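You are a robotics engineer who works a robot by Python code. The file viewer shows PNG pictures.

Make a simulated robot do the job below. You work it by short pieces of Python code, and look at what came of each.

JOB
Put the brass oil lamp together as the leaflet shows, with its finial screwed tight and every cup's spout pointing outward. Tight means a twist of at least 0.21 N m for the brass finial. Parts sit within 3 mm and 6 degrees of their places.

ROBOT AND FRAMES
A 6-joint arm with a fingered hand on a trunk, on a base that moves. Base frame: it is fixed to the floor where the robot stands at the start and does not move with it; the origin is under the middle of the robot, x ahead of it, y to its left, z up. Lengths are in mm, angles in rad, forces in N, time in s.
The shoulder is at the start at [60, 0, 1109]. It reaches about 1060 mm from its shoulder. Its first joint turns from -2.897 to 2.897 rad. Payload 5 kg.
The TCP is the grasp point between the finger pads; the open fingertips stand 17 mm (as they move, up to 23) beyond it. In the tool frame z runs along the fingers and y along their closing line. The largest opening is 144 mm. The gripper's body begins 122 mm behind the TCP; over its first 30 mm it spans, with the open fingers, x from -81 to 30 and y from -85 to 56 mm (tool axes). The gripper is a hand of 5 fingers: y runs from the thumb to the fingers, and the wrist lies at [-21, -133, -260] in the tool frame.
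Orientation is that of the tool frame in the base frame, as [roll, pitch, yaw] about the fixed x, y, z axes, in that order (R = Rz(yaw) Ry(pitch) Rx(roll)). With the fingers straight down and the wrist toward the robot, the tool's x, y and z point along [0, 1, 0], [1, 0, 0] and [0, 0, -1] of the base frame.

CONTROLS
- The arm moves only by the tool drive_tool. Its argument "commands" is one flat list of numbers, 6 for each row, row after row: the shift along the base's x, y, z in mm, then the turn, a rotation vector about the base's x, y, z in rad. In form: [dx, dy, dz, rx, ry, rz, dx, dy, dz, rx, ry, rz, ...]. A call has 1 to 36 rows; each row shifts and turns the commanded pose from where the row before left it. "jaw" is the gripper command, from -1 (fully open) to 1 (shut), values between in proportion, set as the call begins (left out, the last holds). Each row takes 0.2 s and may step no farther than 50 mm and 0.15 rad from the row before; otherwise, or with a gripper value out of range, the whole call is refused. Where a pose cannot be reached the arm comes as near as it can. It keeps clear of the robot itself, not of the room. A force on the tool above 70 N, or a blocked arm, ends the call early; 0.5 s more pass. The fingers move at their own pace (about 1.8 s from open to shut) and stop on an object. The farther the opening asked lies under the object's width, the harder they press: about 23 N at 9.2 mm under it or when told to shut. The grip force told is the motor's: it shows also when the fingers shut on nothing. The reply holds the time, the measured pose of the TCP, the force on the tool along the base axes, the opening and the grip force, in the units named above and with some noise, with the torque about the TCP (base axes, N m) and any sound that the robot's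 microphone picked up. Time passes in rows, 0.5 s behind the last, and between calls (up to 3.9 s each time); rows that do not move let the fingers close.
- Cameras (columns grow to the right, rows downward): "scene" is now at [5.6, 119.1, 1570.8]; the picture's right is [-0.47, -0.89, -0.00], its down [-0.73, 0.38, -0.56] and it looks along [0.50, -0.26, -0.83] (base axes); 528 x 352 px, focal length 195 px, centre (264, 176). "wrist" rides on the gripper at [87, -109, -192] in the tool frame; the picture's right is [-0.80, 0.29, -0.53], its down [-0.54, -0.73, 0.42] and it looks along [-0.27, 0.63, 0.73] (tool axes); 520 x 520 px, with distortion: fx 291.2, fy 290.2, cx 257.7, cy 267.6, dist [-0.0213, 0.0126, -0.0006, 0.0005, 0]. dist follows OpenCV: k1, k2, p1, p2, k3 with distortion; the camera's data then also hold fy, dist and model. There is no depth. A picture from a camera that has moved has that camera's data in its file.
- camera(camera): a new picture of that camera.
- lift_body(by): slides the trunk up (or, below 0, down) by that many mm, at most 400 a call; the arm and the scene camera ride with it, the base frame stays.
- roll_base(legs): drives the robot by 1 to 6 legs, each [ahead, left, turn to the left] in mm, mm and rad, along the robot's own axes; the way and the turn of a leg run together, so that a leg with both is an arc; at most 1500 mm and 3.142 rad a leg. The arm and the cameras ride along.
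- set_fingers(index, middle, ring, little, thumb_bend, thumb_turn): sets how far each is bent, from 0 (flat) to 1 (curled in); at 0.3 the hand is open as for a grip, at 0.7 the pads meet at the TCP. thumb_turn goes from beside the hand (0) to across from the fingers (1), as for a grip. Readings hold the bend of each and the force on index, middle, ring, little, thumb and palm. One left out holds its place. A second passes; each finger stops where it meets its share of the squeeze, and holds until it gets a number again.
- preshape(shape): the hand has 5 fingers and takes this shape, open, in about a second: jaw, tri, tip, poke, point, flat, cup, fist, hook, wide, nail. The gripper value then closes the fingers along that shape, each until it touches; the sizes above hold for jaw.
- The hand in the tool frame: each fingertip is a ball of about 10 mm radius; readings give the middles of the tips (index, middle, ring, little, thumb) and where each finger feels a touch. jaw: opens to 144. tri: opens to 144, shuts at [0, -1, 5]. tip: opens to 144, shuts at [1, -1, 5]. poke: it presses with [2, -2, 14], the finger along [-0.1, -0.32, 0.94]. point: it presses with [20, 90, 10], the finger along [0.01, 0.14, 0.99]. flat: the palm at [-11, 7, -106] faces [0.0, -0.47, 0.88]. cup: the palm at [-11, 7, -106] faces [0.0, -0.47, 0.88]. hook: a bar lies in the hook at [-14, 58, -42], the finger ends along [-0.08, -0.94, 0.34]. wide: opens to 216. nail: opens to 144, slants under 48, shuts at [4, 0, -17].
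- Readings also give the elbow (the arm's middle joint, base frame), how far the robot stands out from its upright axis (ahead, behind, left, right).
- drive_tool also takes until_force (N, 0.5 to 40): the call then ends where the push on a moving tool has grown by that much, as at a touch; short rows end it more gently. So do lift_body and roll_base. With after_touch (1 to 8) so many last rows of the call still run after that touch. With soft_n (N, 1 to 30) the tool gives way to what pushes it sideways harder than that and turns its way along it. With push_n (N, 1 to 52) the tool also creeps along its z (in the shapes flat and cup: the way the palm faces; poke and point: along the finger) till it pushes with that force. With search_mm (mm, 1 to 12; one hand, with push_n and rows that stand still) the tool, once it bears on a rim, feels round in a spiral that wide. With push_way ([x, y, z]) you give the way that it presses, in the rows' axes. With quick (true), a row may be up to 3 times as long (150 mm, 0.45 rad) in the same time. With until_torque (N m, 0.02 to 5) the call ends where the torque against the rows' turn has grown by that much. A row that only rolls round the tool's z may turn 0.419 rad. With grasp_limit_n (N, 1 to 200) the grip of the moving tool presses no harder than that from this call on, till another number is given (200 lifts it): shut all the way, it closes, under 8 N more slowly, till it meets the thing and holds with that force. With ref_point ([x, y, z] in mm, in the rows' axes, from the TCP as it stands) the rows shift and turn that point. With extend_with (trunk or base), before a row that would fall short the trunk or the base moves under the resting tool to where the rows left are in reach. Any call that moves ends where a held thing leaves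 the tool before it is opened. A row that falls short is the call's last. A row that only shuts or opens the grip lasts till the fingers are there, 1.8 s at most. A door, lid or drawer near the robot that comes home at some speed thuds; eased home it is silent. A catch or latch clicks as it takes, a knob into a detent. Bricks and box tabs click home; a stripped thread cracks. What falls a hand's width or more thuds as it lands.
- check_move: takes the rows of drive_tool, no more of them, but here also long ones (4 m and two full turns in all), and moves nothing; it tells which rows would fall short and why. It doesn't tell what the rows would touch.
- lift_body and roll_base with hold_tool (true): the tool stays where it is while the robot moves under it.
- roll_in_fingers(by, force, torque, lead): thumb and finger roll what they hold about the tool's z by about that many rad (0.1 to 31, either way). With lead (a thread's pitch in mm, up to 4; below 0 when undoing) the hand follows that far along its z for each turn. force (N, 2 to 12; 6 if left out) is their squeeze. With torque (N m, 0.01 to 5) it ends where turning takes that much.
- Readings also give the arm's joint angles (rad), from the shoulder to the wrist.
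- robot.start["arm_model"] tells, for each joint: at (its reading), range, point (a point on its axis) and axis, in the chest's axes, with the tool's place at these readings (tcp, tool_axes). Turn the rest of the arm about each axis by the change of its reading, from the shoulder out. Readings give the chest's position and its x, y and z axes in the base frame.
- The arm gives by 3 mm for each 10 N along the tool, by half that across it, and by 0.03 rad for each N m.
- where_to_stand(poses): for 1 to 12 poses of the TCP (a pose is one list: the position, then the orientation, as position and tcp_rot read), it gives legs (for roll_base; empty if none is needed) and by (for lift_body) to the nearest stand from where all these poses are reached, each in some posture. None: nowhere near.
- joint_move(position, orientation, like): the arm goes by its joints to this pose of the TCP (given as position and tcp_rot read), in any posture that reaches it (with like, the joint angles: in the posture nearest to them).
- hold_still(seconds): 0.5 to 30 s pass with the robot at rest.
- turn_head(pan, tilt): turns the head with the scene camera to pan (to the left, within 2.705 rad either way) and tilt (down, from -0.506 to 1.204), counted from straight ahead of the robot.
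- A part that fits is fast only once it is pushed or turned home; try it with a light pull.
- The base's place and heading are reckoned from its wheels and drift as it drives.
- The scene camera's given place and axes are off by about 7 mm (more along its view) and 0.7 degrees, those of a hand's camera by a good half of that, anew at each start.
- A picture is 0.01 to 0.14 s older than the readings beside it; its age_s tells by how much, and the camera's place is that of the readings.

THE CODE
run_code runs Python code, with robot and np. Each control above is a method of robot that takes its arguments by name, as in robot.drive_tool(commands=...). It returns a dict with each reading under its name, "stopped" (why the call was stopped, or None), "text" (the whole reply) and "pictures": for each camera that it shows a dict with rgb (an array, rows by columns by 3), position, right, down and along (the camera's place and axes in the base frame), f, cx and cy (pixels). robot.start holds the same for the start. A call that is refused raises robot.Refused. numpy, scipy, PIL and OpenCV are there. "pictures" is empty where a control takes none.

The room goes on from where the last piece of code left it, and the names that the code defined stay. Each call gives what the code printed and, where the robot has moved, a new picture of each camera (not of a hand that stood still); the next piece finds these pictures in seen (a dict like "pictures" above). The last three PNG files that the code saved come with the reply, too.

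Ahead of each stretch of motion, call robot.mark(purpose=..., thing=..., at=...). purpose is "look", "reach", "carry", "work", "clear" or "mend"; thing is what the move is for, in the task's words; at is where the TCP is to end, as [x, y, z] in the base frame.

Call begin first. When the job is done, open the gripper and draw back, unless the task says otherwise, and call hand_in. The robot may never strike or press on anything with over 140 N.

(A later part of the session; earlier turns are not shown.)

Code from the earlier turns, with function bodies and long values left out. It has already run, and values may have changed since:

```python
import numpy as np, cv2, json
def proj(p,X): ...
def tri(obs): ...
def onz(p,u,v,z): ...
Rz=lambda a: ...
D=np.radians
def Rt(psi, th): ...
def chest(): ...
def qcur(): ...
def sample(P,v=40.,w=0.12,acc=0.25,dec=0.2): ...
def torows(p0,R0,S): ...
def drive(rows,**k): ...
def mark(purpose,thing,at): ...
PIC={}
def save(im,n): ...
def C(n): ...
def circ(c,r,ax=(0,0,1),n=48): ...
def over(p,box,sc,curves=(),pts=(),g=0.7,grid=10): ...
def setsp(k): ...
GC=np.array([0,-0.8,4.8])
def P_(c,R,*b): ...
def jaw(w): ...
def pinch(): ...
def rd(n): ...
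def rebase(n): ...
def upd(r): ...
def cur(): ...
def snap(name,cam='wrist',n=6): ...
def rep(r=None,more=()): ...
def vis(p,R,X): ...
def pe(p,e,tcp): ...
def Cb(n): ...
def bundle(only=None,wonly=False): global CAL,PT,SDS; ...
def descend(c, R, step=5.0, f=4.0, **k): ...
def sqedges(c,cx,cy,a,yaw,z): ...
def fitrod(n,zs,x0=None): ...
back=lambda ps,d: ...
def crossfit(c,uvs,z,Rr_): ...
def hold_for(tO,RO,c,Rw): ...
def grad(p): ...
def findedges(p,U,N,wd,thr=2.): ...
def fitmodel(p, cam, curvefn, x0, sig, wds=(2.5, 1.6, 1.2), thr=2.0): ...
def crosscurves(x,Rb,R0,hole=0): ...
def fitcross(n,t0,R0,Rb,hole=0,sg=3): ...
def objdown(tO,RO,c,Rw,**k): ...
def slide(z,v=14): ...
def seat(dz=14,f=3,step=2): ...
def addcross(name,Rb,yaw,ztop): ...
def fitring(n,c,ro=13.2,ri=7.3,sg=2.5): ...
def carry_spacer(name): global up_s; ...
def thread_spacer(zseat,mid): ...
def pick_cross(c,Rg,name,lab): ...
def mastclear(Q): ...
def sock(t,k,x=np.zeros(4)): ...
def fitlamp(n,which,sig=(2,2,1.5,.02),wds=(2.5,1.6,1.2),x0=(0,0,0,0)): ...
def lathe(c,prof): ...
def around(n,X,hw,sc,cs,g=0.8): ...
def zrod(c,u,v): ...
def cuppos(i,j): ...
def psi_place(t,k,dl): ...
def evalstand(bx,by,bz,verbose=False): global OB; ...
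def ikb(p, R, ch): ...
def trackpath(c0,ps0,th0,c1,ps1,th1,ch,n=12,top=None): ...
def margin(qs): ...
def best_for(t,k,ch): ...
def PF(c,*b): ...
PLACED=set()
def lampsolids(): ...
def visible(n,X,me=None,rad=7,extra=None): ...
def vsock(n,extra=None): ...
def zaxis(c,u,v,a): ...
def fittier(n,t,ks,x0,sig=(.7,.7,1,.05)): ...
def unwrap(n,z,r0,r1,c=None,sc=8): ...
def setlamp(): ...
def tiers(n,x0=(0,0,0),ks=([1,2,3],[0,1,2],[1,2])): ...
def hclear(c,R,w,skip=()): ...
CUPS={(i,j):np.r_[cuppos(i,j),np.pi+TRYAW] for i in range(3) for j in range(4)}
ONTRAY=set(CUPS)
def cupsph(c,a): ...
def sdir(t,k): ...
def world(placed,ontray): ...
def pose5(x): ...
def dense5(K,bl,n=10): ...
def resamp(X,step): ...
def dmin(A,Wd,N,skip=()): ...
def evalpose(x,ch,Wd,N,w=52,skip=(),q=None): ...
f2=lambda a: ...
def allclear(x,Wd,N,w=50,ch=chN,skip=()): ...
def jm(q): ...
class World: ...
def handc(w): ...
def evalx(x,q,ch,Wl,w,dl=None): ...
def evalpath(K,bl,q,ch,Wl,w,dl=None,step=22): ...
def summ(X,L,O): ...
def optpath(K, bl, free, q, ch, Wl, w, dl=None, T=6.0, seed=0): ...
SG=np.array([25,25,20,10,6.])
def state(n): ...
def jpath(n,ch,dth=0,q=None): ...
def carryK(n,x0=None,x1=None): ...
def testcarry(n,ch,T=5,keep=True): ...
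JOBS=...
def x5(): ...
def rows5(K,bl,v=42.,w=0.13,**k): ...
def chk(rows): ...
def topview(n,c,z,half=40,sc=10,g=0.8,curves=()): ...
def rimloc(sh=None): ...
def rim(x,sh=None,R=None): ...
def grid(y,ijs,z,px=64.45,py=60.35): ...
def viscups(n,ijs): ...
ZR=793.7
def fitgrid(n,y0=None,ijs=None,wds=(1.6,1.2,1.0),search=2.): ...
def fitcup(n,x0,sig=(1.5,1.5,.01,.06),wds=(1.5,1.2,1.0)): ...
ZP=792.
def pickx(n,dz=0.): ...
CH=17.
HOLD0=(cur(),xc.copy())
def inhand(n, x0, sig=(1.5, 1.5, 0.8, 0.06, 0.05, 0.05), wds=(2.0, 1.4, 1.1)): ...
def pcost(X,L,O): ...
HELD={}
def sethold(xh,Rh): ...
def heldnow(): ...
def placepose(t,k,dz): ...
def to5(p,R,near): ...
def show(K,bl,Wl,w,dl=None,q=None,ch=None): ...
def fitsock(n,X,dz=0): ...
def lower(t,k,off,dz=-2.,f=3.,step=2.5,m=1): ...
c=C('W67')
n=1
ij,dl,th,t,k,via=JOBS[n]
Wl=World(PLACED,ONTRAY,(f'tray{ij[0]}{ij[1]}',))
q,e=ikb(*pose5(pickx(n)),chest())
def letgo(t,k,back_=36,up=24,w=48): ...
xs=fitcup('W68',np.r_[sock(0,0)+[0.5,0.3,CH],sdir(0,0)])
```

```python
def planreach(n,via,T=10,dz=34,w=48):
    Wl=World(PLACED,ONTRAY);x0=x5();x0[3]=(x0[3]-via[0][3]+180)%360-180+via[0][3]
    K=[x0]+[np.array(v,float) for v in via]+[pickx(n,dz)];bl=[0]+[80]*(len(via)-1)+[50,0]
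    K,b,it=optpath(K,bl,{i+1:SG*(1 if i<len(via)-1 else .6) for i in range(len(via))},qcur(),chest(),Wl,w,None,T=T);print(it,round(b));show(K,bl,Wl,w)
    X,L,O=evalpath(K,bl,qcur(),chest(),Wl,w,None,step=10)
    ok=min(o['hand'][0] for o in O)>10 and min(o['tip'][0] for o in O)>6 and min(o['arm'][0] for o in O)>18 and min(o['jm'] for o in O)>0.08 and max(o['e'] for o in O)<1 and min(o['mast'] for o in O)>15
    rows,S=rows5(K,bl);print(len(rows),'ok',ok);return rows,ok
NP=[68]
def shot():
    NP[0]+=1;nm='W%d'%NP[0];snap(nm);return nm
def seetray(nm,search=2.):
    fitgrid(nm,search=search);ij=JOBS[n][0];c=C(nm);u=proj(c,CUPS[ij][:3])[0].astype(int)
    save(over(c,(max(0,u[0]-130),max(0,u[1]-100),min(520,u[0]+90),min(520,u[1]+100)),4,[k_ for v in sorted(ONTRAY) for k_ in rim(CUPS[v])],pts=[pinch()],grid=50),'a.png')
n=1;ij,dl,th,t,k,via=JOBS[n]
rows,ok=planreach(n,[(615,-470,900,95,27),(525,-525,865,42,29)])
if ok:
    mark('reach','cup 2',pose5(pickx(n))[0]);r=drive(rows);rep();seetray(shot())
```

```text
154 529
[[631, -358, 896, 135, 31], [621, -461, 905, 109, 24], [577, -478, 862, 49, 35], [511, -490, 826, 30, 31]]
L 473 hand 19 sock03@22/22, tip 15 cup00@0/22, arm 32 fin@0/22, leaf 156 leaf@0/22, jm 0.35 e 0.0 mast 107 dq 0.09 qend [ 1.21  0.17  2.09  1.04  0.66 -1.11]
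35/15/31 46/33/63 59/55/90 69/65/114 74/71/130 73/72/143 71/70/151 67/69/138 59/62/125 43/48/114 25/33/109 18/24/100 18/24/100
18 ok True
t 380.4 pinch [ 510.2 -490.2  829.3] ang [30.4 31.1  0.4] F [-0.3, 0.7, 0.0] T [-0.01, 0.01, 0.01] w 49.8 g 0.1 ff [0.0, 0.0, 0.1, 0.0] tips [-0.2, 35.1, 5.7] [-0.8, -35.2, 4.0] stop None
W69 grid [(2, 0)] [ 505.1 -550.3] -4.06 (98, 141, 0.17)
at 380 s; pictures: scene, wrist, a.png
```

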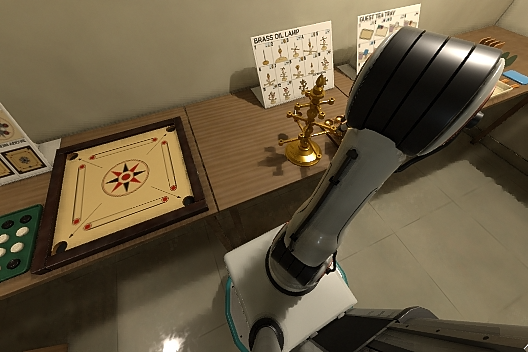

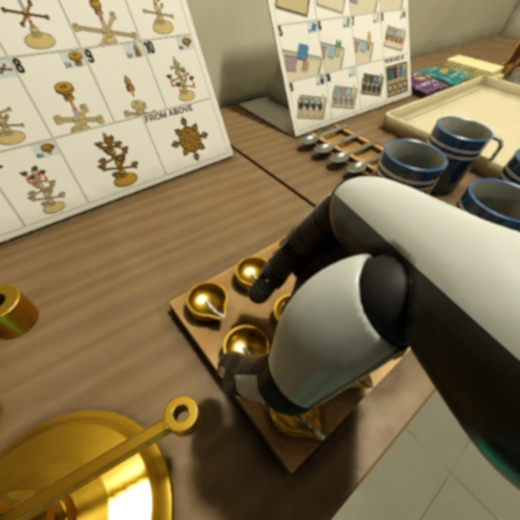

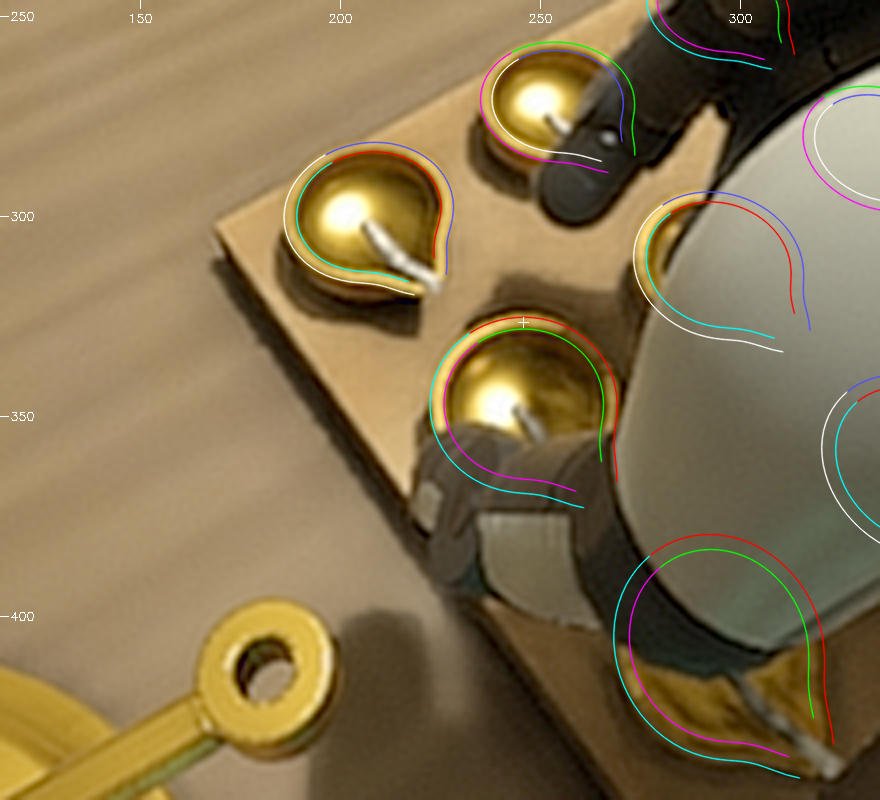

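```python
def fitnear(nm,ij,rad=1):
    ijs=[v for v in sorted(ONTRAY) if abs(v[0]-ij[0])<=rad and abs(v[1]-ij[1])<=rad]
    c=C(nm);ijs=[v for v in ijs if (CUPS[v][:3]-c['position'])@c['along']>60]
    base={v:CUPS[v].copy() for v in ijs};f=lambda y:[k_ for v in ijs for k_ in rim(base[v]+np.r_[y,0])]
    best=None
    for d in([0,0],[1,1],[1,-1],[-1,1],[-1,-1]):
        x,st=fitmodel(PIC[nm],c,f,np.r_[d,0.],np.array([2,2,.7]),(1.5,1.2,1.0))
        if best is None or st[0]/(st[2]+.1)>best[1][0]/(best[1][2]+.1):best=(x,st)
    x,st=best;print(nm,'near fit',x.round(2),st);return CUPS[ij]+np.r_[x,0]
def pick(nm,zoff=-1.7):
    global HOLD0
    ij,dl,th=JOBS[n][:3];xc=fitnear(nm,ij)
    R=Rt(xc[3]-np.pi+D(dl),D(th));r=descend(xc[:3]+[0,0,zoff],R,step=5,f=3.5,m=2);rep()
    if r['stopped']:return False
    nm=shot();xc=fitnear(nm,ij);off=Rz(-D(x5()[3]))@(xc[:3]-pinch());print('cup from pinch',off.round(2))
    if np.linalg.norm(off[:2])>2.2 or not(0<off[2]<3.5):return False
    r=drive(np.zeros((6,6)),jaw=1.0,grasp_limit_n=12);rep()
    nm=shot();xc=fitnear(nm,ij);xh,Rh=inhand(nm,xc,sig=(1.5,1.5,.3,.03,.015,.015),wds=(1.6,1.2,1.0));sethold(xh,Rz(xh[3]))
    save(over(C(nm),(190,260,310,390),7,rim(xh,R=Rh),pts=[pinch()],grid=20),'a.png')
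    return 35<r['width']<41 and r['finger forces'][0]>7
print(pick('W69'))
```

```text
W69 near fit [-0.82  0.4   1.48] (267, 846, 0.29)
t 382.5 pinch [ 509.  -488.9  792.7] ang [29.6 30.7  0.1] F [0.2, -1.0, -0.6] T [0.02, 0.0, 0.06] w 49.8 g 0.1 ff [0.0, 0.0, 0.1, 0.0] tips [-0.2, 35.1, 5.7] [-0.8, -35.2, 4.0] stop None
W70 near fit [0.59 0.62 1.51] (297, 846, 0.26)
cup from pinch [ 0.34 -1.29  2.53]
t 384.5 pinch [ 509.2 -489.1  792.6] ang [29.6 30.7  0.1] F [0.8, -0.7, -0.6] T [0.03, 0.02, 0.0] w 34.5 g 12.1 ff [11.2, 0.0, 11.2, 0.1] tips [-0.2, 26.4, 5.9] [0.1, -29.4, 4.3] stop None
   mean force [-0.09, -0.22, -0.15]
   touch [[0.1, 20.5, 4.5], None, None, None, [1.0, -20.5, 4.1]]
W71 near fit [0.18 1.58 1.69] (302, 846, 0.26)
W71 held cup [ 509.3 -488.6  795.5] heading 176.6 tilt [-0.3 -0.2] (95, 141, 0.22) from pinch [0.3 0.4 3. ]
False
at 385 s; pictures: scene, wrist, a.png
```

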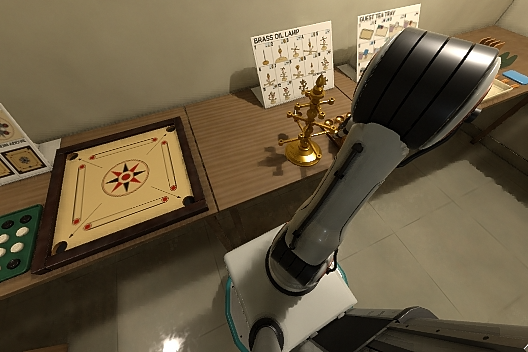

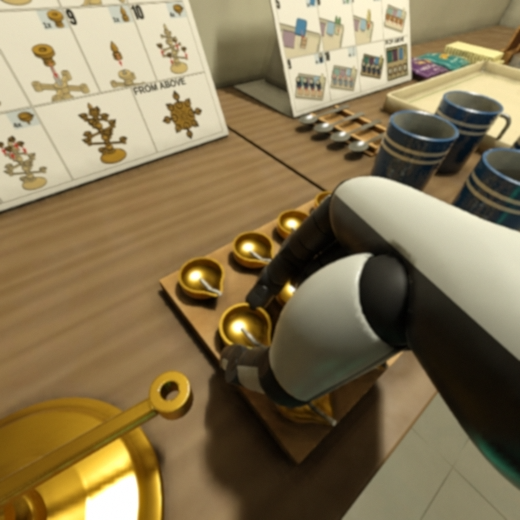

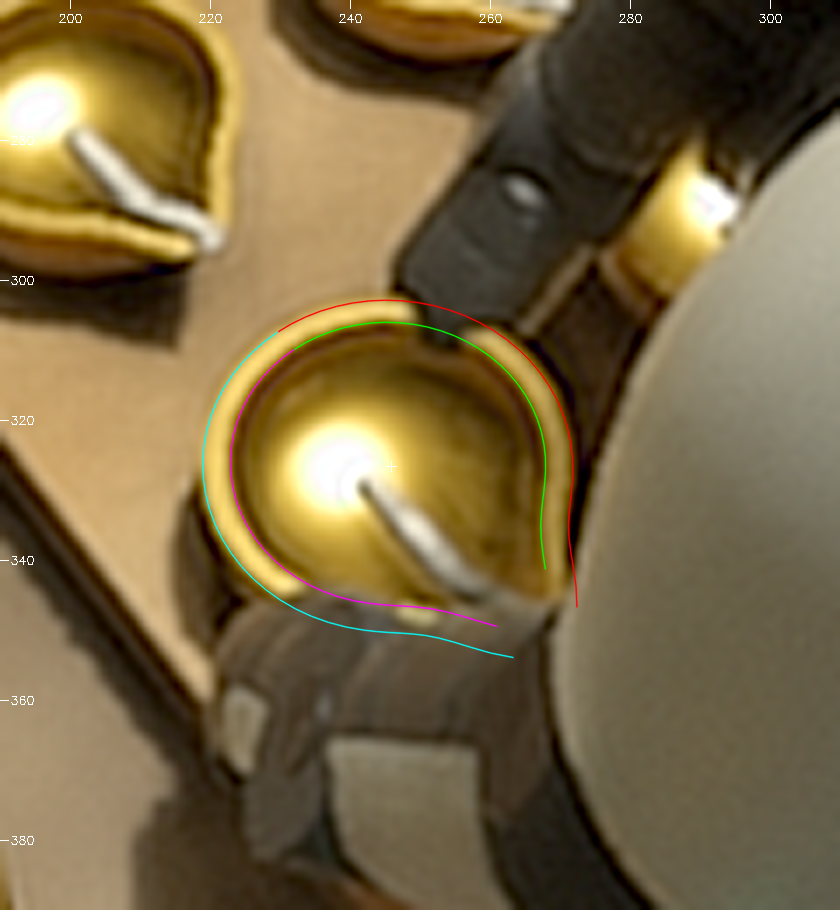

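```python
for nm in('W69','W70','W71'):
    X=sock(0,3);x,st=fitsock(nm,X);d=X-C(nm)['position'];print(nm,(x[:2]-X[:2]).round(2),x[2].round(2),st,'dxy/dz',(d[:2]/d[2]).round(2),'pinch',(PIC[nm]['tcp'][0]+PIC[nm]['tcp'][1]@GC).round(1))
p,R=cur();xh=np.r_[pinch()+Rz(D(x5()[3]))@[0.2,0.1,2.3],D(176.3)];sethold(xh,Rz(xh[3]))
def plancarry(n,T=12,lift=44,via=None,dz=19):
    ij,dl,th,t,k,v0=JOBS[n];via=via or v0
    Wl=World(PLACED,ONTRAY-{ij},(f'arm{t}{k}',));x0=x5();x1=to5(*placepose(t,k,dz),psi_place(t,k,dl))
    K=[x0,x0+[0,0,lift+8,0,0]]+[np.array(v,float) for v in via]+[x1];bl=[0,16]+[80]*(len(via)-1)+[30,0]
    K,b,it=optpath(K,bl,{i+2:SG*(1 if i<len(via)-1 else .5) for i in range(len(via))},qcur(),chest(),Wl,40,dl,T=T);print(it,round(b));show(K,bl,Wl,40,dl)
    X,L,O=evalpath(K,bl,qcur(),chest(),Wl,40,dl,step=8);O2=O[4:]
    ok=min(o['hand'][0] for o in O2)>7 and min(o['cup'][0] for o in O2)>3.5 and min(o['arm'][0] for o in O)>18 and min(o['jm'] for o in O)>0.08 and max(o['e'] for o in O)<1 and min(o['mast'] for o in O)>15
    # slow start: the peg leaves the tray first
    p0,R0=cur();r0=np.zeros((3,6));r0[:,2]=(3,6,9);K2=[K[0]+[0,0,18,0,0]]+K[1:]
    P=[pose5(x) for x in dense5(K2,bl,14)];P[0]=(p0+[0,0,18],R0);S=sample(P,42.,0.13,acc=0.3,dec=0.2);S[-1]=placepose(t,k,dz)
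    rows=np.vstack([r0,torows(p0+[0,0,18],R0,S)]);print(len(rows),'ok',ok,'min hand %.0f cup %.0f'%(min(o['hand'][0] for o in O2),min(o['cup'][0] for o in O2)));return rows,ok
rows,ok=plancarry(1,via=[(490,-495,885,75,32),(474,-450,896,106,31)])
```

```text
W69 [-1.95  0.51] 4.39 (54, 62, 0.4) dxy/dz [-0.3   0.02] pinch [ 510.2 -490.2  829.3]
W70 [-0.07  1.08] 4.28 (59, 62, 0.34) dxy/dz [-0.37  0.05] pinch [ 509.  -488.9  792.7]
W71 [-0.34  1.67] 4.29 (57, 62, 0.37) dxy/dz [-0.37  0.05] pinch [ 509.2 -489.1  792.6]
124 480
[[509, -489, 793, 30, 31], [509, -489, 845, 30, 31], [413, -520, 867, 80, 28], [478, -433, 900, 106, 29], [484, -416, 892, 112, 31]]
L 415 hand 9 tray11@0/19, tip 6 tray11@0/19, arm 87 sock12@0/19, cup 5 sock03@19/19, leaf 285 leaf@0/19, jm 0.45 e 0.0 mast 107 dq 0.11 qend [ 1.13  0.58  1.32 -0.04  2.11 -2.13]
9/5/87/10 22/27/105/32 40/37/142/35 61/49/174/31 64/51/203/34 72/56/209/40 80/63/200/46 73/60/197/54 53/35/196/34 32/31/166/11 14/24/154/5
18 ok True min hand 15 cup 5
at 385 s; pictures: none, as the robot has not moved
```

```python
_pc=pcost
def pcost(X,L,O): return _pc(X,L,O)+0.5*np.linalg.norm(np.diff(X[:,:3],axis=0),axis=1).sum()
def seelamp(nm,t,k):
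    c=C(nm);vs=[v for v in vsock(nm) if v!=(t,k)];rs=[]
    for v in vs:
        X=sock(*v);x,st=fitsock(nm,X);d=X-c['position'];print(' ',v,(x[:2]-X[:2]).round(2),x[2].round(2),st,'dxy/dz',(d[:2]/d[2]).round(2),'dist',np.linalg.norm(d).round())
        if st[0]>=44 and st[2]<0.5:rs.append((v,x[:2]-X[:2],d[:2]/d[2]))
    for v in sorted(PLACED):
        X=sock(*v)+[0,0,CH];u=proj(c,X)[0]
        if visible(nm,X,v):
            x,st=fitmodel(PIC[nm],c,rim,np.r_[X,sdir(*v)],np.array([2,2,.01,.08]),(2,1.4,1.));d=X-c['position'];print('  cup',v,(x[:2]-X[:2]).round(2),np.degrees(x[3]-sdir(*v)).round(1),st,'dxy/dz',(d[:2]/d[2]).round(2))
    ch_,Rc=heldnow();xh,Rh=inhand(nm,np.r_[ch_,np.arctan2(Rc[1,0],Rc[0,0])],sig=(1.,1.,.2,.03,.02,.02),wds=(1.5,1.2,1.));print('  held model',ch_.round(1),'over socket',(ch_-sock(t,k)).round(1))
    cv=[circ(sock(*v),r_) for v in vs+[(t,k)] for r_ in(9.5,4.2)]
    save(over(c,(0,150,340,490),3,cv+rim(np.r_[ch_,0],R=Rc),g=0.6,grid=50),'a.png');return rs
rows,ok=plancarry(1,T=8,via=[(475,-500,880,78,31),(474,-445,897,106,31)])
if ok:
    mark('carry','cup 2',placepose(t,k,0)[0]);r=drive(rows);ONTRAY.discard(ij);rep();rs=seelamp(shot(),t,k)
```

```text
97 564
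[[509, -489, 793, 30, 31], [509, -489, 845, 30, 31], [503, -497, 871, 73, 31], [472, -446, 893, 105, 29], [484, -416, 892, 112, 31]]
L 415 hand 9 tray11@0/19, tip 6 tray11@0/19, arm 87 sock12@0/19, cup 5 sock03@19/19, leaf 285 leaf@0/19, jm 0.45 e 0.0 mast 107 dq 0.10 qend [ 1.13  0.58  1.32 -0.04  2.11 -2.13]
9/5/87/10 22/26/104/32 33/32/132/40 41/37/152/45 50/42/169/48 56/46/182/45 60/47/190/40 61/46/191/33 57/37/186/27 37/27/171/11 14/24/154/5
18 ok True min hand 15 cup 5
t 388.5 pinch [ 483.8 -416.7  891.3] ang [112.3  30.9  -0.3] F [-0.2, 0.0, -1.1] T [-0.02, 0.0, -0.02] w 34.5 g 12.4 ff [11.2, 0.1, 11.2, 0.1] tips [-0.2, 26.4, 5.9] [0.1, -29.4, 4.3] stop None
   touch [[-0.8, 20.2, 3.9], None, None, None, [1.6, -19.9, 3.8]]
  (0, 2) [ 0.65 -0.39] 4.01 (47, 62, 0.42) dxy/dz [-0.03 -0.8 ] dist 310.0
  (1, 1) [0.8 1.3] 3.01 (50, 62, 0.45) dxy/dz [-0.38 -1.43] dist 302.0
  (1, 2) [0.29 0.9 ] 3.76 (47, 62, 0.36) dxy/dz [-0.25 -0.76] dist 216.0
  (1, 3) [0.12 1.41] 3.19 (56, 62, 0.39) dxy/dz [-0.92 -0.62] dist 253.0
  (2, 0) [0.95 1.65] 3.91 (44, 62, 0.37) dxy/dz [-1.73 -1.66] dist 250.0
  (2, 2) [0.97 2.93] 3.69 (49, 62, 0.55) dxy/dz [-0.56 -1.95] dist 217.0
  (2, 3) [0.73 2.11] 4.32 (37, 62, 0.36) dxy/dz [-1.   -1.21] dist 179.0
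W72 held cup [ 483.7 -416.2  893.7] heading -100.8 tilt [ 0.3 -2.5] (61, 141, 0.28) from pinch [ 0.5 -0.   2.4]
  held model [ 483.7 -416.6  893.6] over socket [ 0.3 -0.4 35.1]
at 389 s; pictures: scene, wrist, a.png
```

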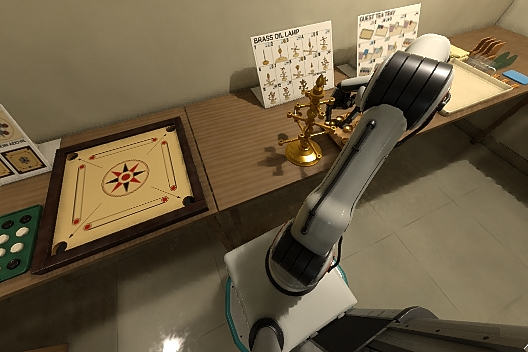

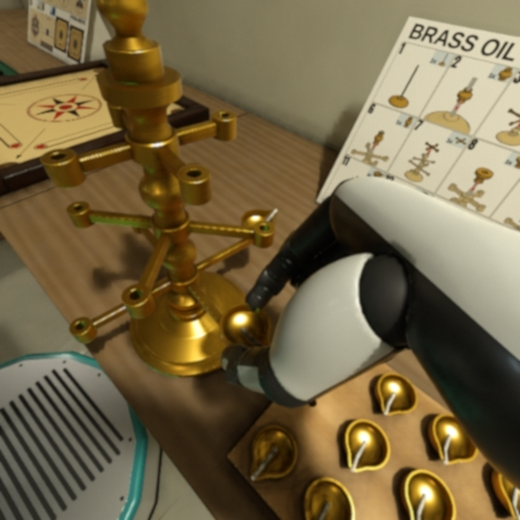

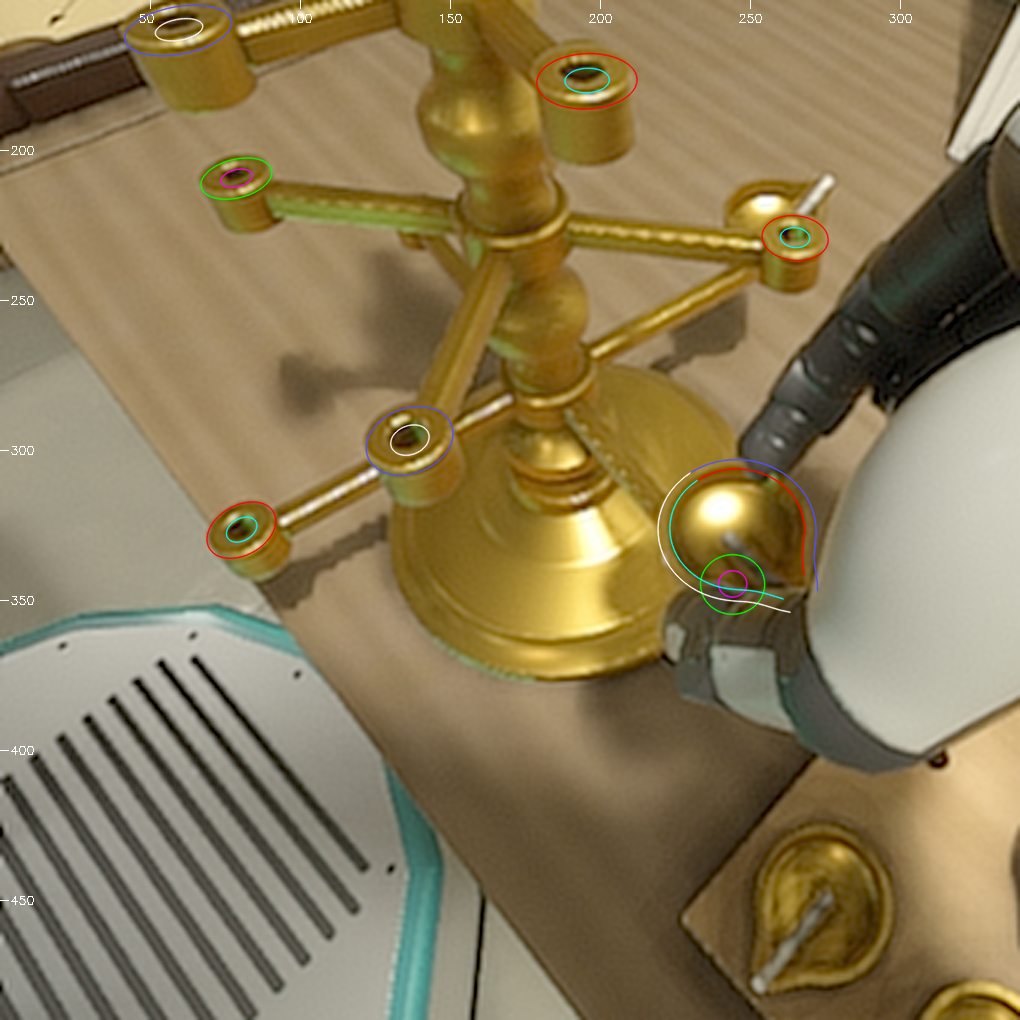

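```python
def seated(t,k):
    h=(heldnow()[0]-sock(t,k))[2];return h<CH+2.6
r=lower(t,k,np.array([0.4,0.6]))
if r['stopped'] and seated(t,k):
    PLACED.add((t,k));setlamp();letgo(t,k)
    nm=shot();xs=fitcup(nm,np.r_[sock(t,k)+[0.5,0.3,CH],sdir(t,k)]);print(np.degrees(xs[3]-sdir(t,k)).round(1),(xs[:3]-sock(t,k)).round(1))
    save(over(C(nm),(130,230,310,390),6,rim(xs),g=0.6,grid=20),'a.png')
```

```text
t 391.1 pinch [ 483.8 -415.5  872.9] ang [112.   30.7   0.2] F [1.1, 0.3, 1.4] T [0.04, 0.01, 0.01] w 35.2 g 11.9 ff [11.6, 0.0, 11.7, 0.1] tips [0.2, 27.1, 5.1] [0.1, -29.4, 4.3] stop stopped in row 9: the force on the tool changed by as much as was asked; the commanded pose now lies on the row's line, as far along as the tool got
   touch [[0.2, 19.7, 4.6], None, None, None, [-0.9, -20.0, 3.8]]
   stopped in row 9 the force on the tool changed by as much as was asked; the commanded pose now lies on the row's line, as far along as the tool got
rim over socket [ 0.3  0.7 16.7]
[[484, -416, 873, 112, 31], [486, -421, 884, 112, 31], [497, -449, 897, 112, 31]]
L 45 hand 11 sock13@0/3, tip 27 sock13@1/3, arm 149 sock23@0/3, leaf 293 leaf@3/3, jm 0.66 e 0.0 mast 107 dq 0.08 qend [ 1.14  0.69  1.14 -0.09  2.2  -2.14]
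10/32/148 28/31/167 40/39/168
t 394.0 pinch [ 495.9 -449.2  896.5] ang [112.   30.7   0.2] F [-0.3, -0.3, -0.4] T [-0.02, -0.01, -0.03] w 47.8 g 0.1 ff [0.0, 0.0, 0.0, 0.0] tips [0.0, 33.4, 6.1] [-0.9, -36.4, 3.7] stop None
W73 cup [ 483.7 -415.   875.5] 258.0 (95, 141, 0.29)
-0.9 [ 0.3  1.1 17. ]
at 394 s; pictures: scene, wrist, a.png
```

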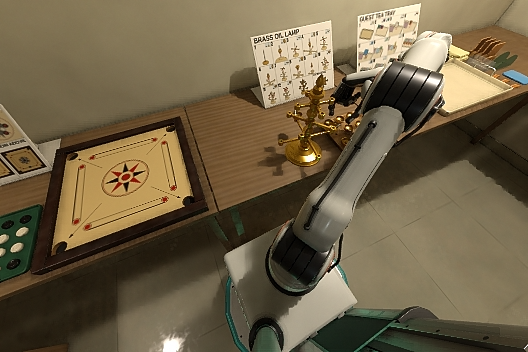

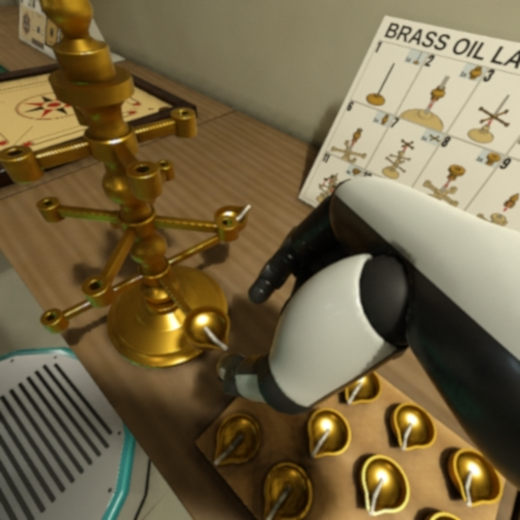

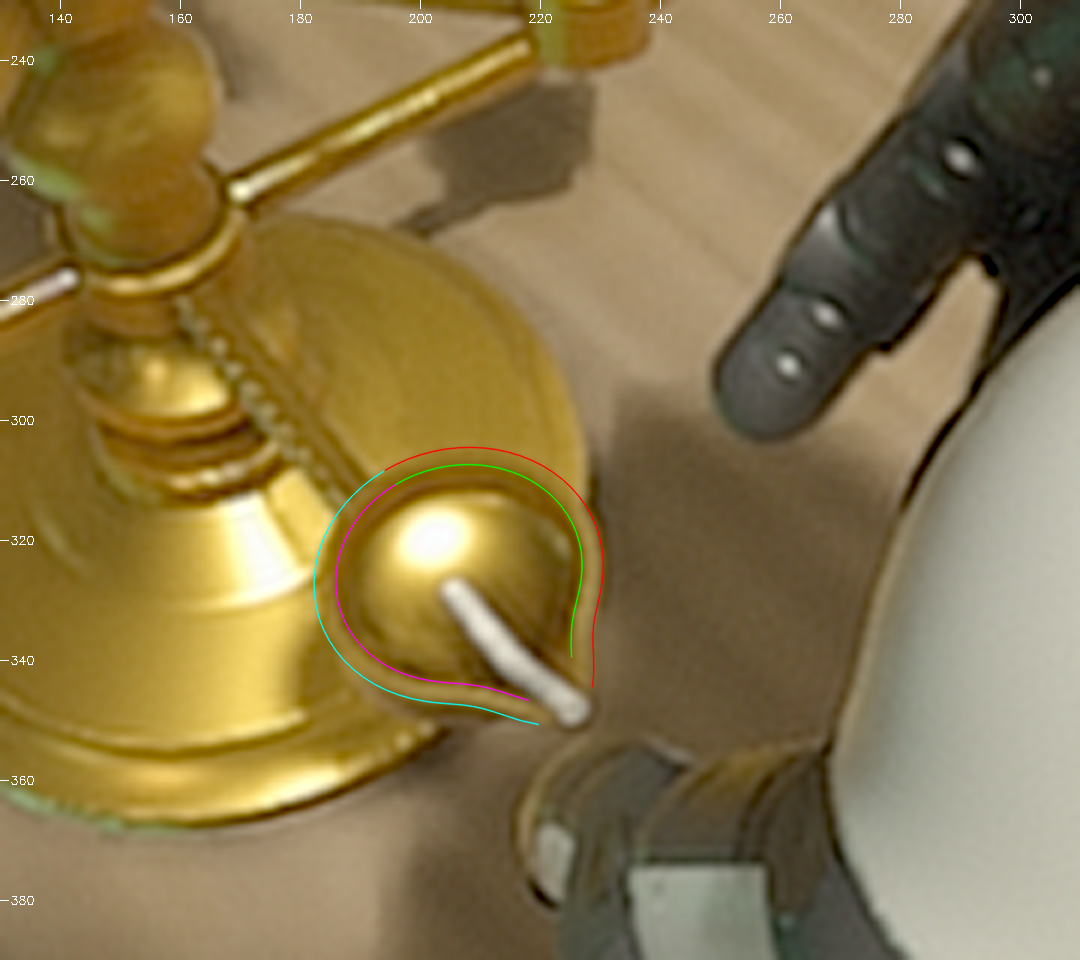

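```python
X,e=tri([(C('W68'),240,317),(C('W72'),276.5,209.5)]);print('wick tip',(Rz(-sdir(0,0))@(X-sock(0,0)-[0,0,CH])).round(1),e)
def cupsph(c,a):
    c=np.array(c[:3]);L=[np.r_[c+Rz(a+t)@[17,0,-4],4.3] for t in np.arange(16)*np.pi/8]
    L+=[np.r_[c+Rz(a)@[25,0,-2],4],np.r_[c+Rz(a)@[28,0,2],3],np.r_[c+Rz(a)@[31,0,6],2.5],np.r_[c+[0,0,-9],8]]+[np.r_[c+Rz(a+t)@[11,0,-9],5] for t in np.arange(6)*np.pi/3]
    return np.array(L)
CUPS.update(grid(np.r_[506.6,-549.5,D(-3.92)],list(CUPS),ZR,64.05,60.0))
save(np.hstack([PIC[k_]['rgb'] for k_ in('W6','W23','W27')]),'b.png')
n=2;ij,dl,th,t,k,via=JOBS[n]
rows,ok=planreach(n,[(505,-520,895,80,30),(505,-595,862,38,31)],T=6)
if ok:
    mark('reach','cup 3',pose5(pickx(n))[0]);r=drive(rows);rep();seetray(shot())
```

```text
wick tip [29.2  1.7  1.6] [0.5, 0.5]
64 504
[[496, -449, 896, 112, 31], [494, -486, 883, 94, 28], [498, -557, 857, 52, 33], [502, -609, 826, 29, 31]]
L 373 hand 29 cup03@0/17, tip 12 cup03@0/17, arm 162 tray01@17/17, leaf 288 leaf@17/17, jm 0.66 e 0.0 mast 107 dq 0.10 qend [ 1.3   0.43  1.72  0.86  0.78 -1.01]
28/11/169 35/20/187 43/31/181 52/42/176 60/53/174 69/51/173 58/44/173 47/32/173 38/25/168 36/25/161
15 ok True
t 397.3 pinch [ 503.  -609.1  826.6] ang [29.  31.1 -0.1] F [0.1, 0.8, -0.9] T [0.01, -0.01, 0.04] w 47.8 g 0.1 ff [0.0, 0.0, 0.0, 0.0] tips [0.0, 33.4, 6.1] [-0.9, -36.4, 3.7] stop None
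W74 grid [(0, 1), (1, 1), (2, 0), (2, 1), (2, 2)] [ 506.8 -550. ] -4.02 (557, 705, 0.34)
at 397 s; pictures: scene, wrist, b.png, a.png
```

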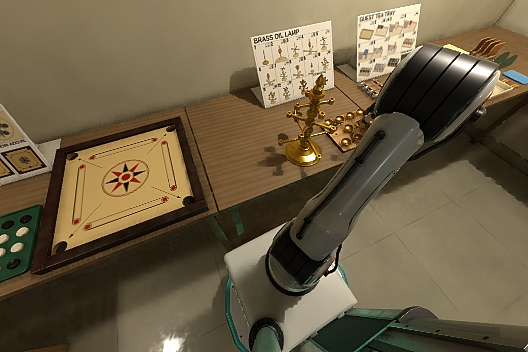

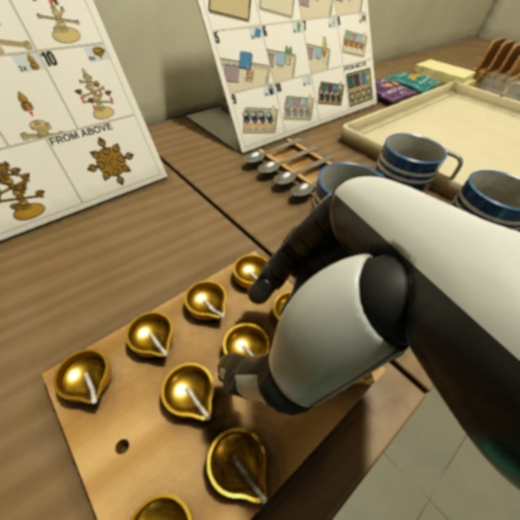

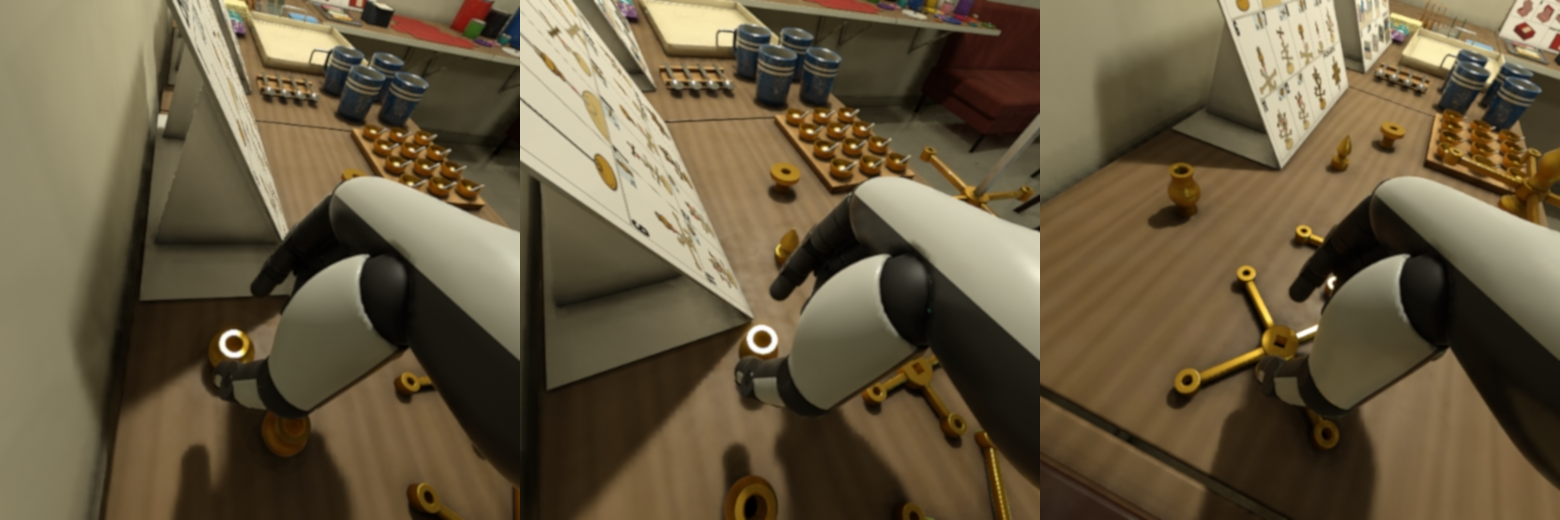

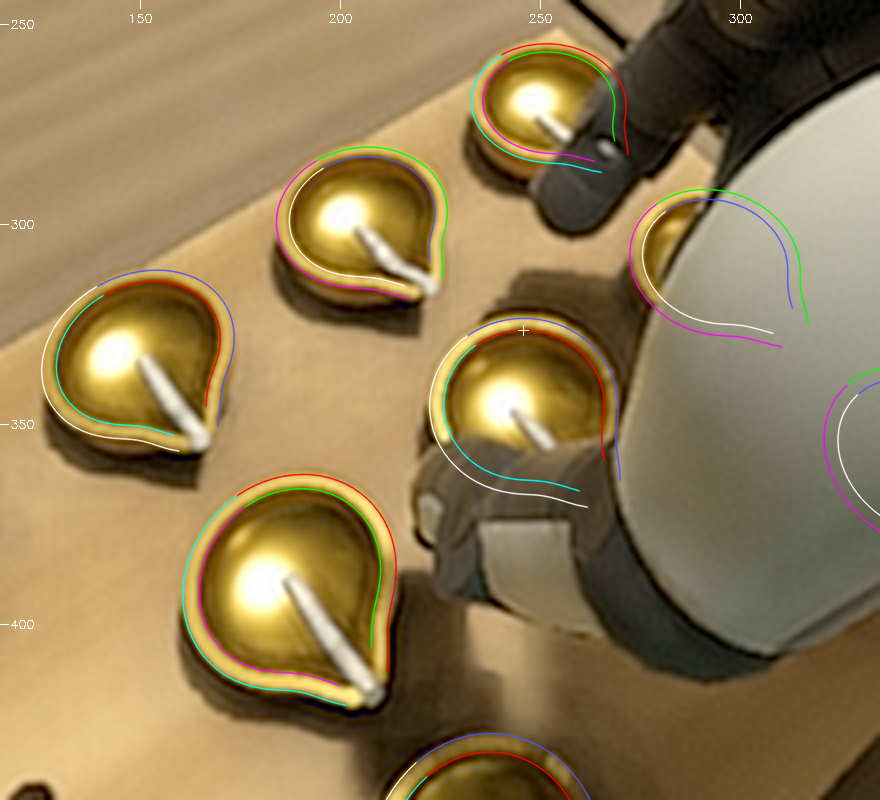

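```python
def cupsph(c,a):
    c=np.array(c[:3]);L=[np.r_[c+Rz(a+t)@[17,0,-4],4.3] for t in np.arange(16)*np.pi/8]
    L+=[np.r_[c+Rz(a)@[25,0,-2],4],np.r_[c+Rz(a)@[29,0,1.5],3],np.r_[c+[0,0,-9],8]]+[np.r_[c+Rz(a+t)@[11,0,-9],5] for t in np.arange(6)*np.pi/3]
    return np.array(L)
def pick(nm,zoff=-2.0):
    ij,dl,th=JOBS[n][:3];xc=fitnear(nm,ij)
    R=Rt(xc[3]-np.pi+D(dl),D(th));r=descend(xc[:3]+[0,0,zoff],R,step=5,f=3.5,m=2);rep()
    if r['stopped']:return False
    nm=shot();xc=fitnear(nm,ij);off=Rz(-D(x5()[3]))@(xc[:3]-pinch());print('cup from pinch',off.round(2))
    if np.linalg.norm(off[:2])>2.2 or not(0<off[2]<4):return False
    r=drive(np.zeros((6,6)),jaw=1.0,grasp_limit_n=12);rep()
    nm=shot();xc=fitnear(nm,ij);xh,Rh=inhand(nm,xc,sig=(1.5,1.5,.3,.03,.015,.015),wds=(1.6,1.2,1.0));sethold(xh,Rz(xh[3]))
    save(over(C(nm),(190,260,310,390),7,rim(xh,R=Rh),pts=[pinch()],grid=20),'a.png')
    return 32<r['width']<42 and r['finger forces'][0]>7
print(pick('W74'))
print('floor thing',onz(C('W23'),500,208,0).round(),onz(C('W23'),512,178,0).round(),onz(C('W23'),450,150,0).round())
for ch in ([3,0,929.],[3,-42,929.],[-27,-30,929.]):
    print(ch)
    for m_ in (2,3):testcarry(m_,np.array(ch),5,keep=False)
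```

```text
W74 near fit [-0.38  0.02  1.07] (609, 1128, 0.28)
t 399.1 pinch [ 502.3 -611.   792.5] ang [29.1 31.  -0.1] F [-0.1, -0.1, -0.8] T [-0.01, -0.01, -0.01] w 47.8 g 0.1 ff [0.1, 0.1, 0.0, 0.0] tips [0.0, 33.4, 6.1] [-0.9, -36.4, 3.7] stop None
W75 near fit [-0.69 -0.33  0.18] (649, 1128, 0.27)
cup from pinch [0.06 0.93 1.4 ]
t 401.2 pinch [ 502.4 -610.9  792.2] ang [29.2 30.8 -0.3] F [1.1, 0.2, -0.5] T [0.01, 0.01, 0.0] w 33.7 g 11.3 ff [11.1, 0.0, 11.0, 0.0] tips [0.5, 25.9, 6.0] [0.2, -28.3, 3.1] stop None
   mean force [0.02, 0.12, 0.16]
   touch [[0.2, 19.2, 5.1], None, None, None, [1.0, -21.5, 3.8]]
W76 near fit [-0.88 -0.44  0.23] (644, 1128, 0.29)
W76 held cup [ 501.6 -610.6  794.1] heading 175.7 tilt [-0.5 -0.3] (90, 141, 0.26) from pinch [-0.5  0.6  1.9]
True
floor thing [-1560.  -676.     0.] [-2115.  -896.     0.] [-1871. -1371.     0.]
[3, 0, 929.0]
2 ((1, 2), 33, 31, 0, 1) cost 1579 q0 [ 1.17  0.66  1.46  0.83  0.69 -0.85] [[420, -561, 890, -1, 20], [341, -310, 902, -42, 24], [435, -176, 886, -58, 26], [524, -210, 892, -68, 31]]
    L 662 hand 7 tray13@0/31, tip 4 tray13@0/31, arm 93 sock22@14/31, cup 12 tray22@0/31, leaf 284 leaf@0/31, jm 0.19 e 0.0 mast 11 dq 0.31 qend [ 0.03  0.29  1.74 -1.31  1.97  2.42]
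3 ((0, 1), -30, 28, 0, 2) cost 700 q0 [ 0.82  0.33  1.95 -1.34  0.67  2.27] [[405, -543, 849, -39, 31], [335, -449, 877, -47, 37], [360, -354, 882, -44, 28], [401, -293, 892, -41, 28]]
    L 360 hand 3 tray00@0/17, tip 1 tray00@0/17, arm 17 sock12@0/17, cup 12 tray11@0/17, leaf 348 leaf@0/17, jm 0.21 e 0.0 mast 32 dq 0.08 qend [ 0.31 -0.24  2.32 -1.26  1.32  2.21]
[3, -42, 929.0]
2 ((1, 2), 33, 31, 0, 1) cost 1279 q0 [ 1.15  0.56  1.62  0.93  0.63 -0.91] [[397, -560, 891, -1, 13], [321, -301, 894, -55, 18], [443, -172, 884, -53, 30], [524, -210, 892, -68, 31]]
    L 683 hand 7 tray13@0/32, tip 4 tray13@0/32, arm 87 sock22@15/32, cup 12 tray22@0/32, leaf 284 leaf@0/32, jm 0.22 e 0.0 mast 22 dq 0.34 qend [-0.05  0.29  1.74 -1.31  2.03  2.44]
3 ((0, 1), -30, 28, 0, 2) cost 700 q0 [ 0.76  0.26  2.05 -1.38  0.71  2.34] [[414, -545, 834, -40, 29], [324, -433, 877, -49, 30], [364, -351, 871, -46, 22], [401, -293, 892, -41, 28]]
    L 361 hand 3 tray00@0/17, tip 1 tray00@0/17, arm 17 sock12@0/17, cup 12 tray11@0/17, leaf 348 leaf@0/17, jm 0.22 e 0.0 mast 34 dq 0.09 qend [ 0.18 -0.27  2.35 -1.27  1.43  2.24]
[-27, -30, 929.0]
2 ((1, 2), 33, 31, 0, 1) cost 1213 q0 [ 1.11  0.62  1.52  0.87  0.62 -0.81] [[397, -557, 891, -2, 15], [327, -293, 895, -52, 25], [448, -175, 881, -53, 31], [524, -210, 892, -68, 31]]
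    L 672 hand 7 tray13@0/31, tip 4 tray13@0/31, arm 95 sock22@14/31, cup 12 tray22@0/31, leaf 284 leaf@0/31, jm 0.25 e 0.0 mast 28 dq 0.33 qend [-0.02  0.37  1.63 -1.33  2.05  2.39]
3 ((0, 1), -30, 28, 0, 2) cost 690 q0 [ 0.73  0.33  1.95 -1.34  0.74  2.3 ] [[395, -532, 835, -42, 27], [335, -428, 873, -46, 37], [367, -356, 877, -40, 29], [401, -293, 892, -41, 28]]
    L 351 hand 3 tray00@0/16, tip 1 tray00@0/16, arm 17 sock12@0/16, cup 12 tray11@0/16, leaf 348 leaf@0/16, jm 0.20 e 0.0 mast 42 dq 0.08 qend [ 0.2  -0.18  2.26 -1.27  1.41  2.25]
at 401 s; pictures: scene, wrist, a.png
```

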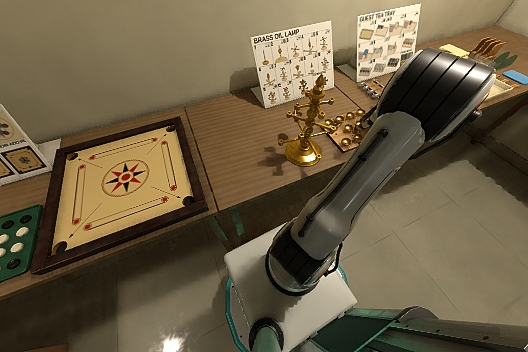

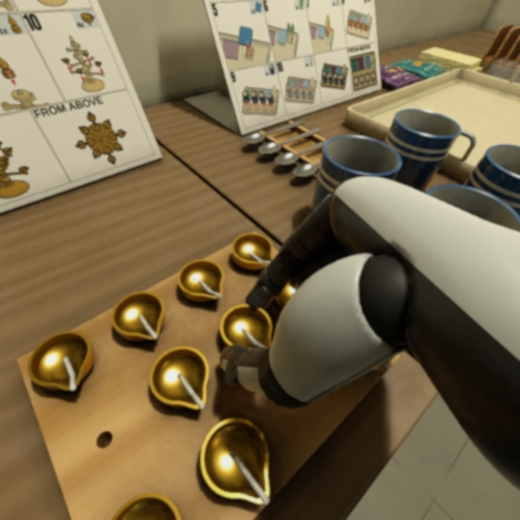

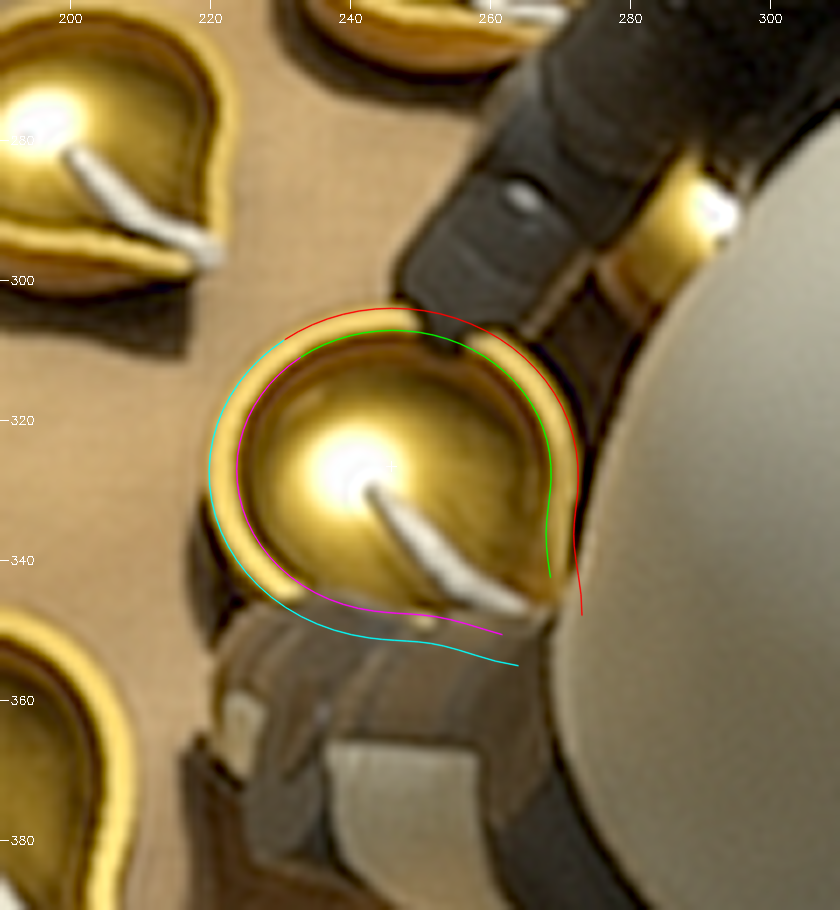

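```python
mark('carry','cup 3',placepose(t,k,0)[0])
r=slide(pinch()[2]+70,v=18);ONTRAY.discard(ij);rep()
r=upd(robot.roll_base(legs=[[-140,0,0]]));rep();print(r['robot x, y, heading'],chest())
nm=shot();seetray_=fitgrid(nm,search=2.5)
c=C(nm);vs=vsock(nm);print(vs)
ch_,Rc=heldnow();xh,Rh=inhand(nm,np.r_[ch_,np.arctan2(Rc[1,0],Rc[0,0])],sig=(1.,1.,.2,.03,.02,.02),wds=(1.5,1.2,1.))
save(over(c,(0,100,400,500),2.5,[k_ for v in sorted(ONTRAY) for k_ in rim(CUPS[v])]+[circ(sock(*v),9.5) for v in vs],grid=50),'a.png')
```

```text
t 403.2 pinch [ 500.8 -609.8  863.4] ang [29.2 30.8 -0.3] F [0.6, 0.0, -0.4] T [0.0, -0.01, -0.01] w 33.7 g 11.7 ff [11.0, 0.0, 11.0, 0.0] tips [0.5, 25.9, 6.0] [0.2, -28.3, 3.1] stop None
   touch [[0.5, 18.3, 4.9], None, None, None, [0.8, -20.9, 4.3]]
t 404.7 pinch [ 365.3 -610.   863.4] ang [29.2 30.8 -0.3] F [0.1, 1.0, 0.5] T [0.0, -0.01, 0.02] w 34.7 g 11.8 ff [10.8, 0.0, 10.8, 0.0] tips [0.5, 25.9, 6.0] [-1.3, -28.5, 4.3] stop None
   touch [[0.1, 19.5, 5.2], None, None, None, [-0.1, -20.9, 3.8]]
[-46.2, -39.7, -0.007] [-43.3 -40.4 930.1]
W77 grid [(0, 0), (0, 1), (1, 1), (1, 3), (2, 0), (2, 1), (2, 2), (2, 3)] [ 505.5 -549.9] -3.95 (699, 1128, 0.24)
[]
W77 held cup [ 364.1 -610.   865.2] heading 175.4 tilt [ 0.5 -0.4] (88, 141, 0.29) from pinch [-1.   0.6  1.8]
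at 405 s; pictures: scene, wrist, a.png
```

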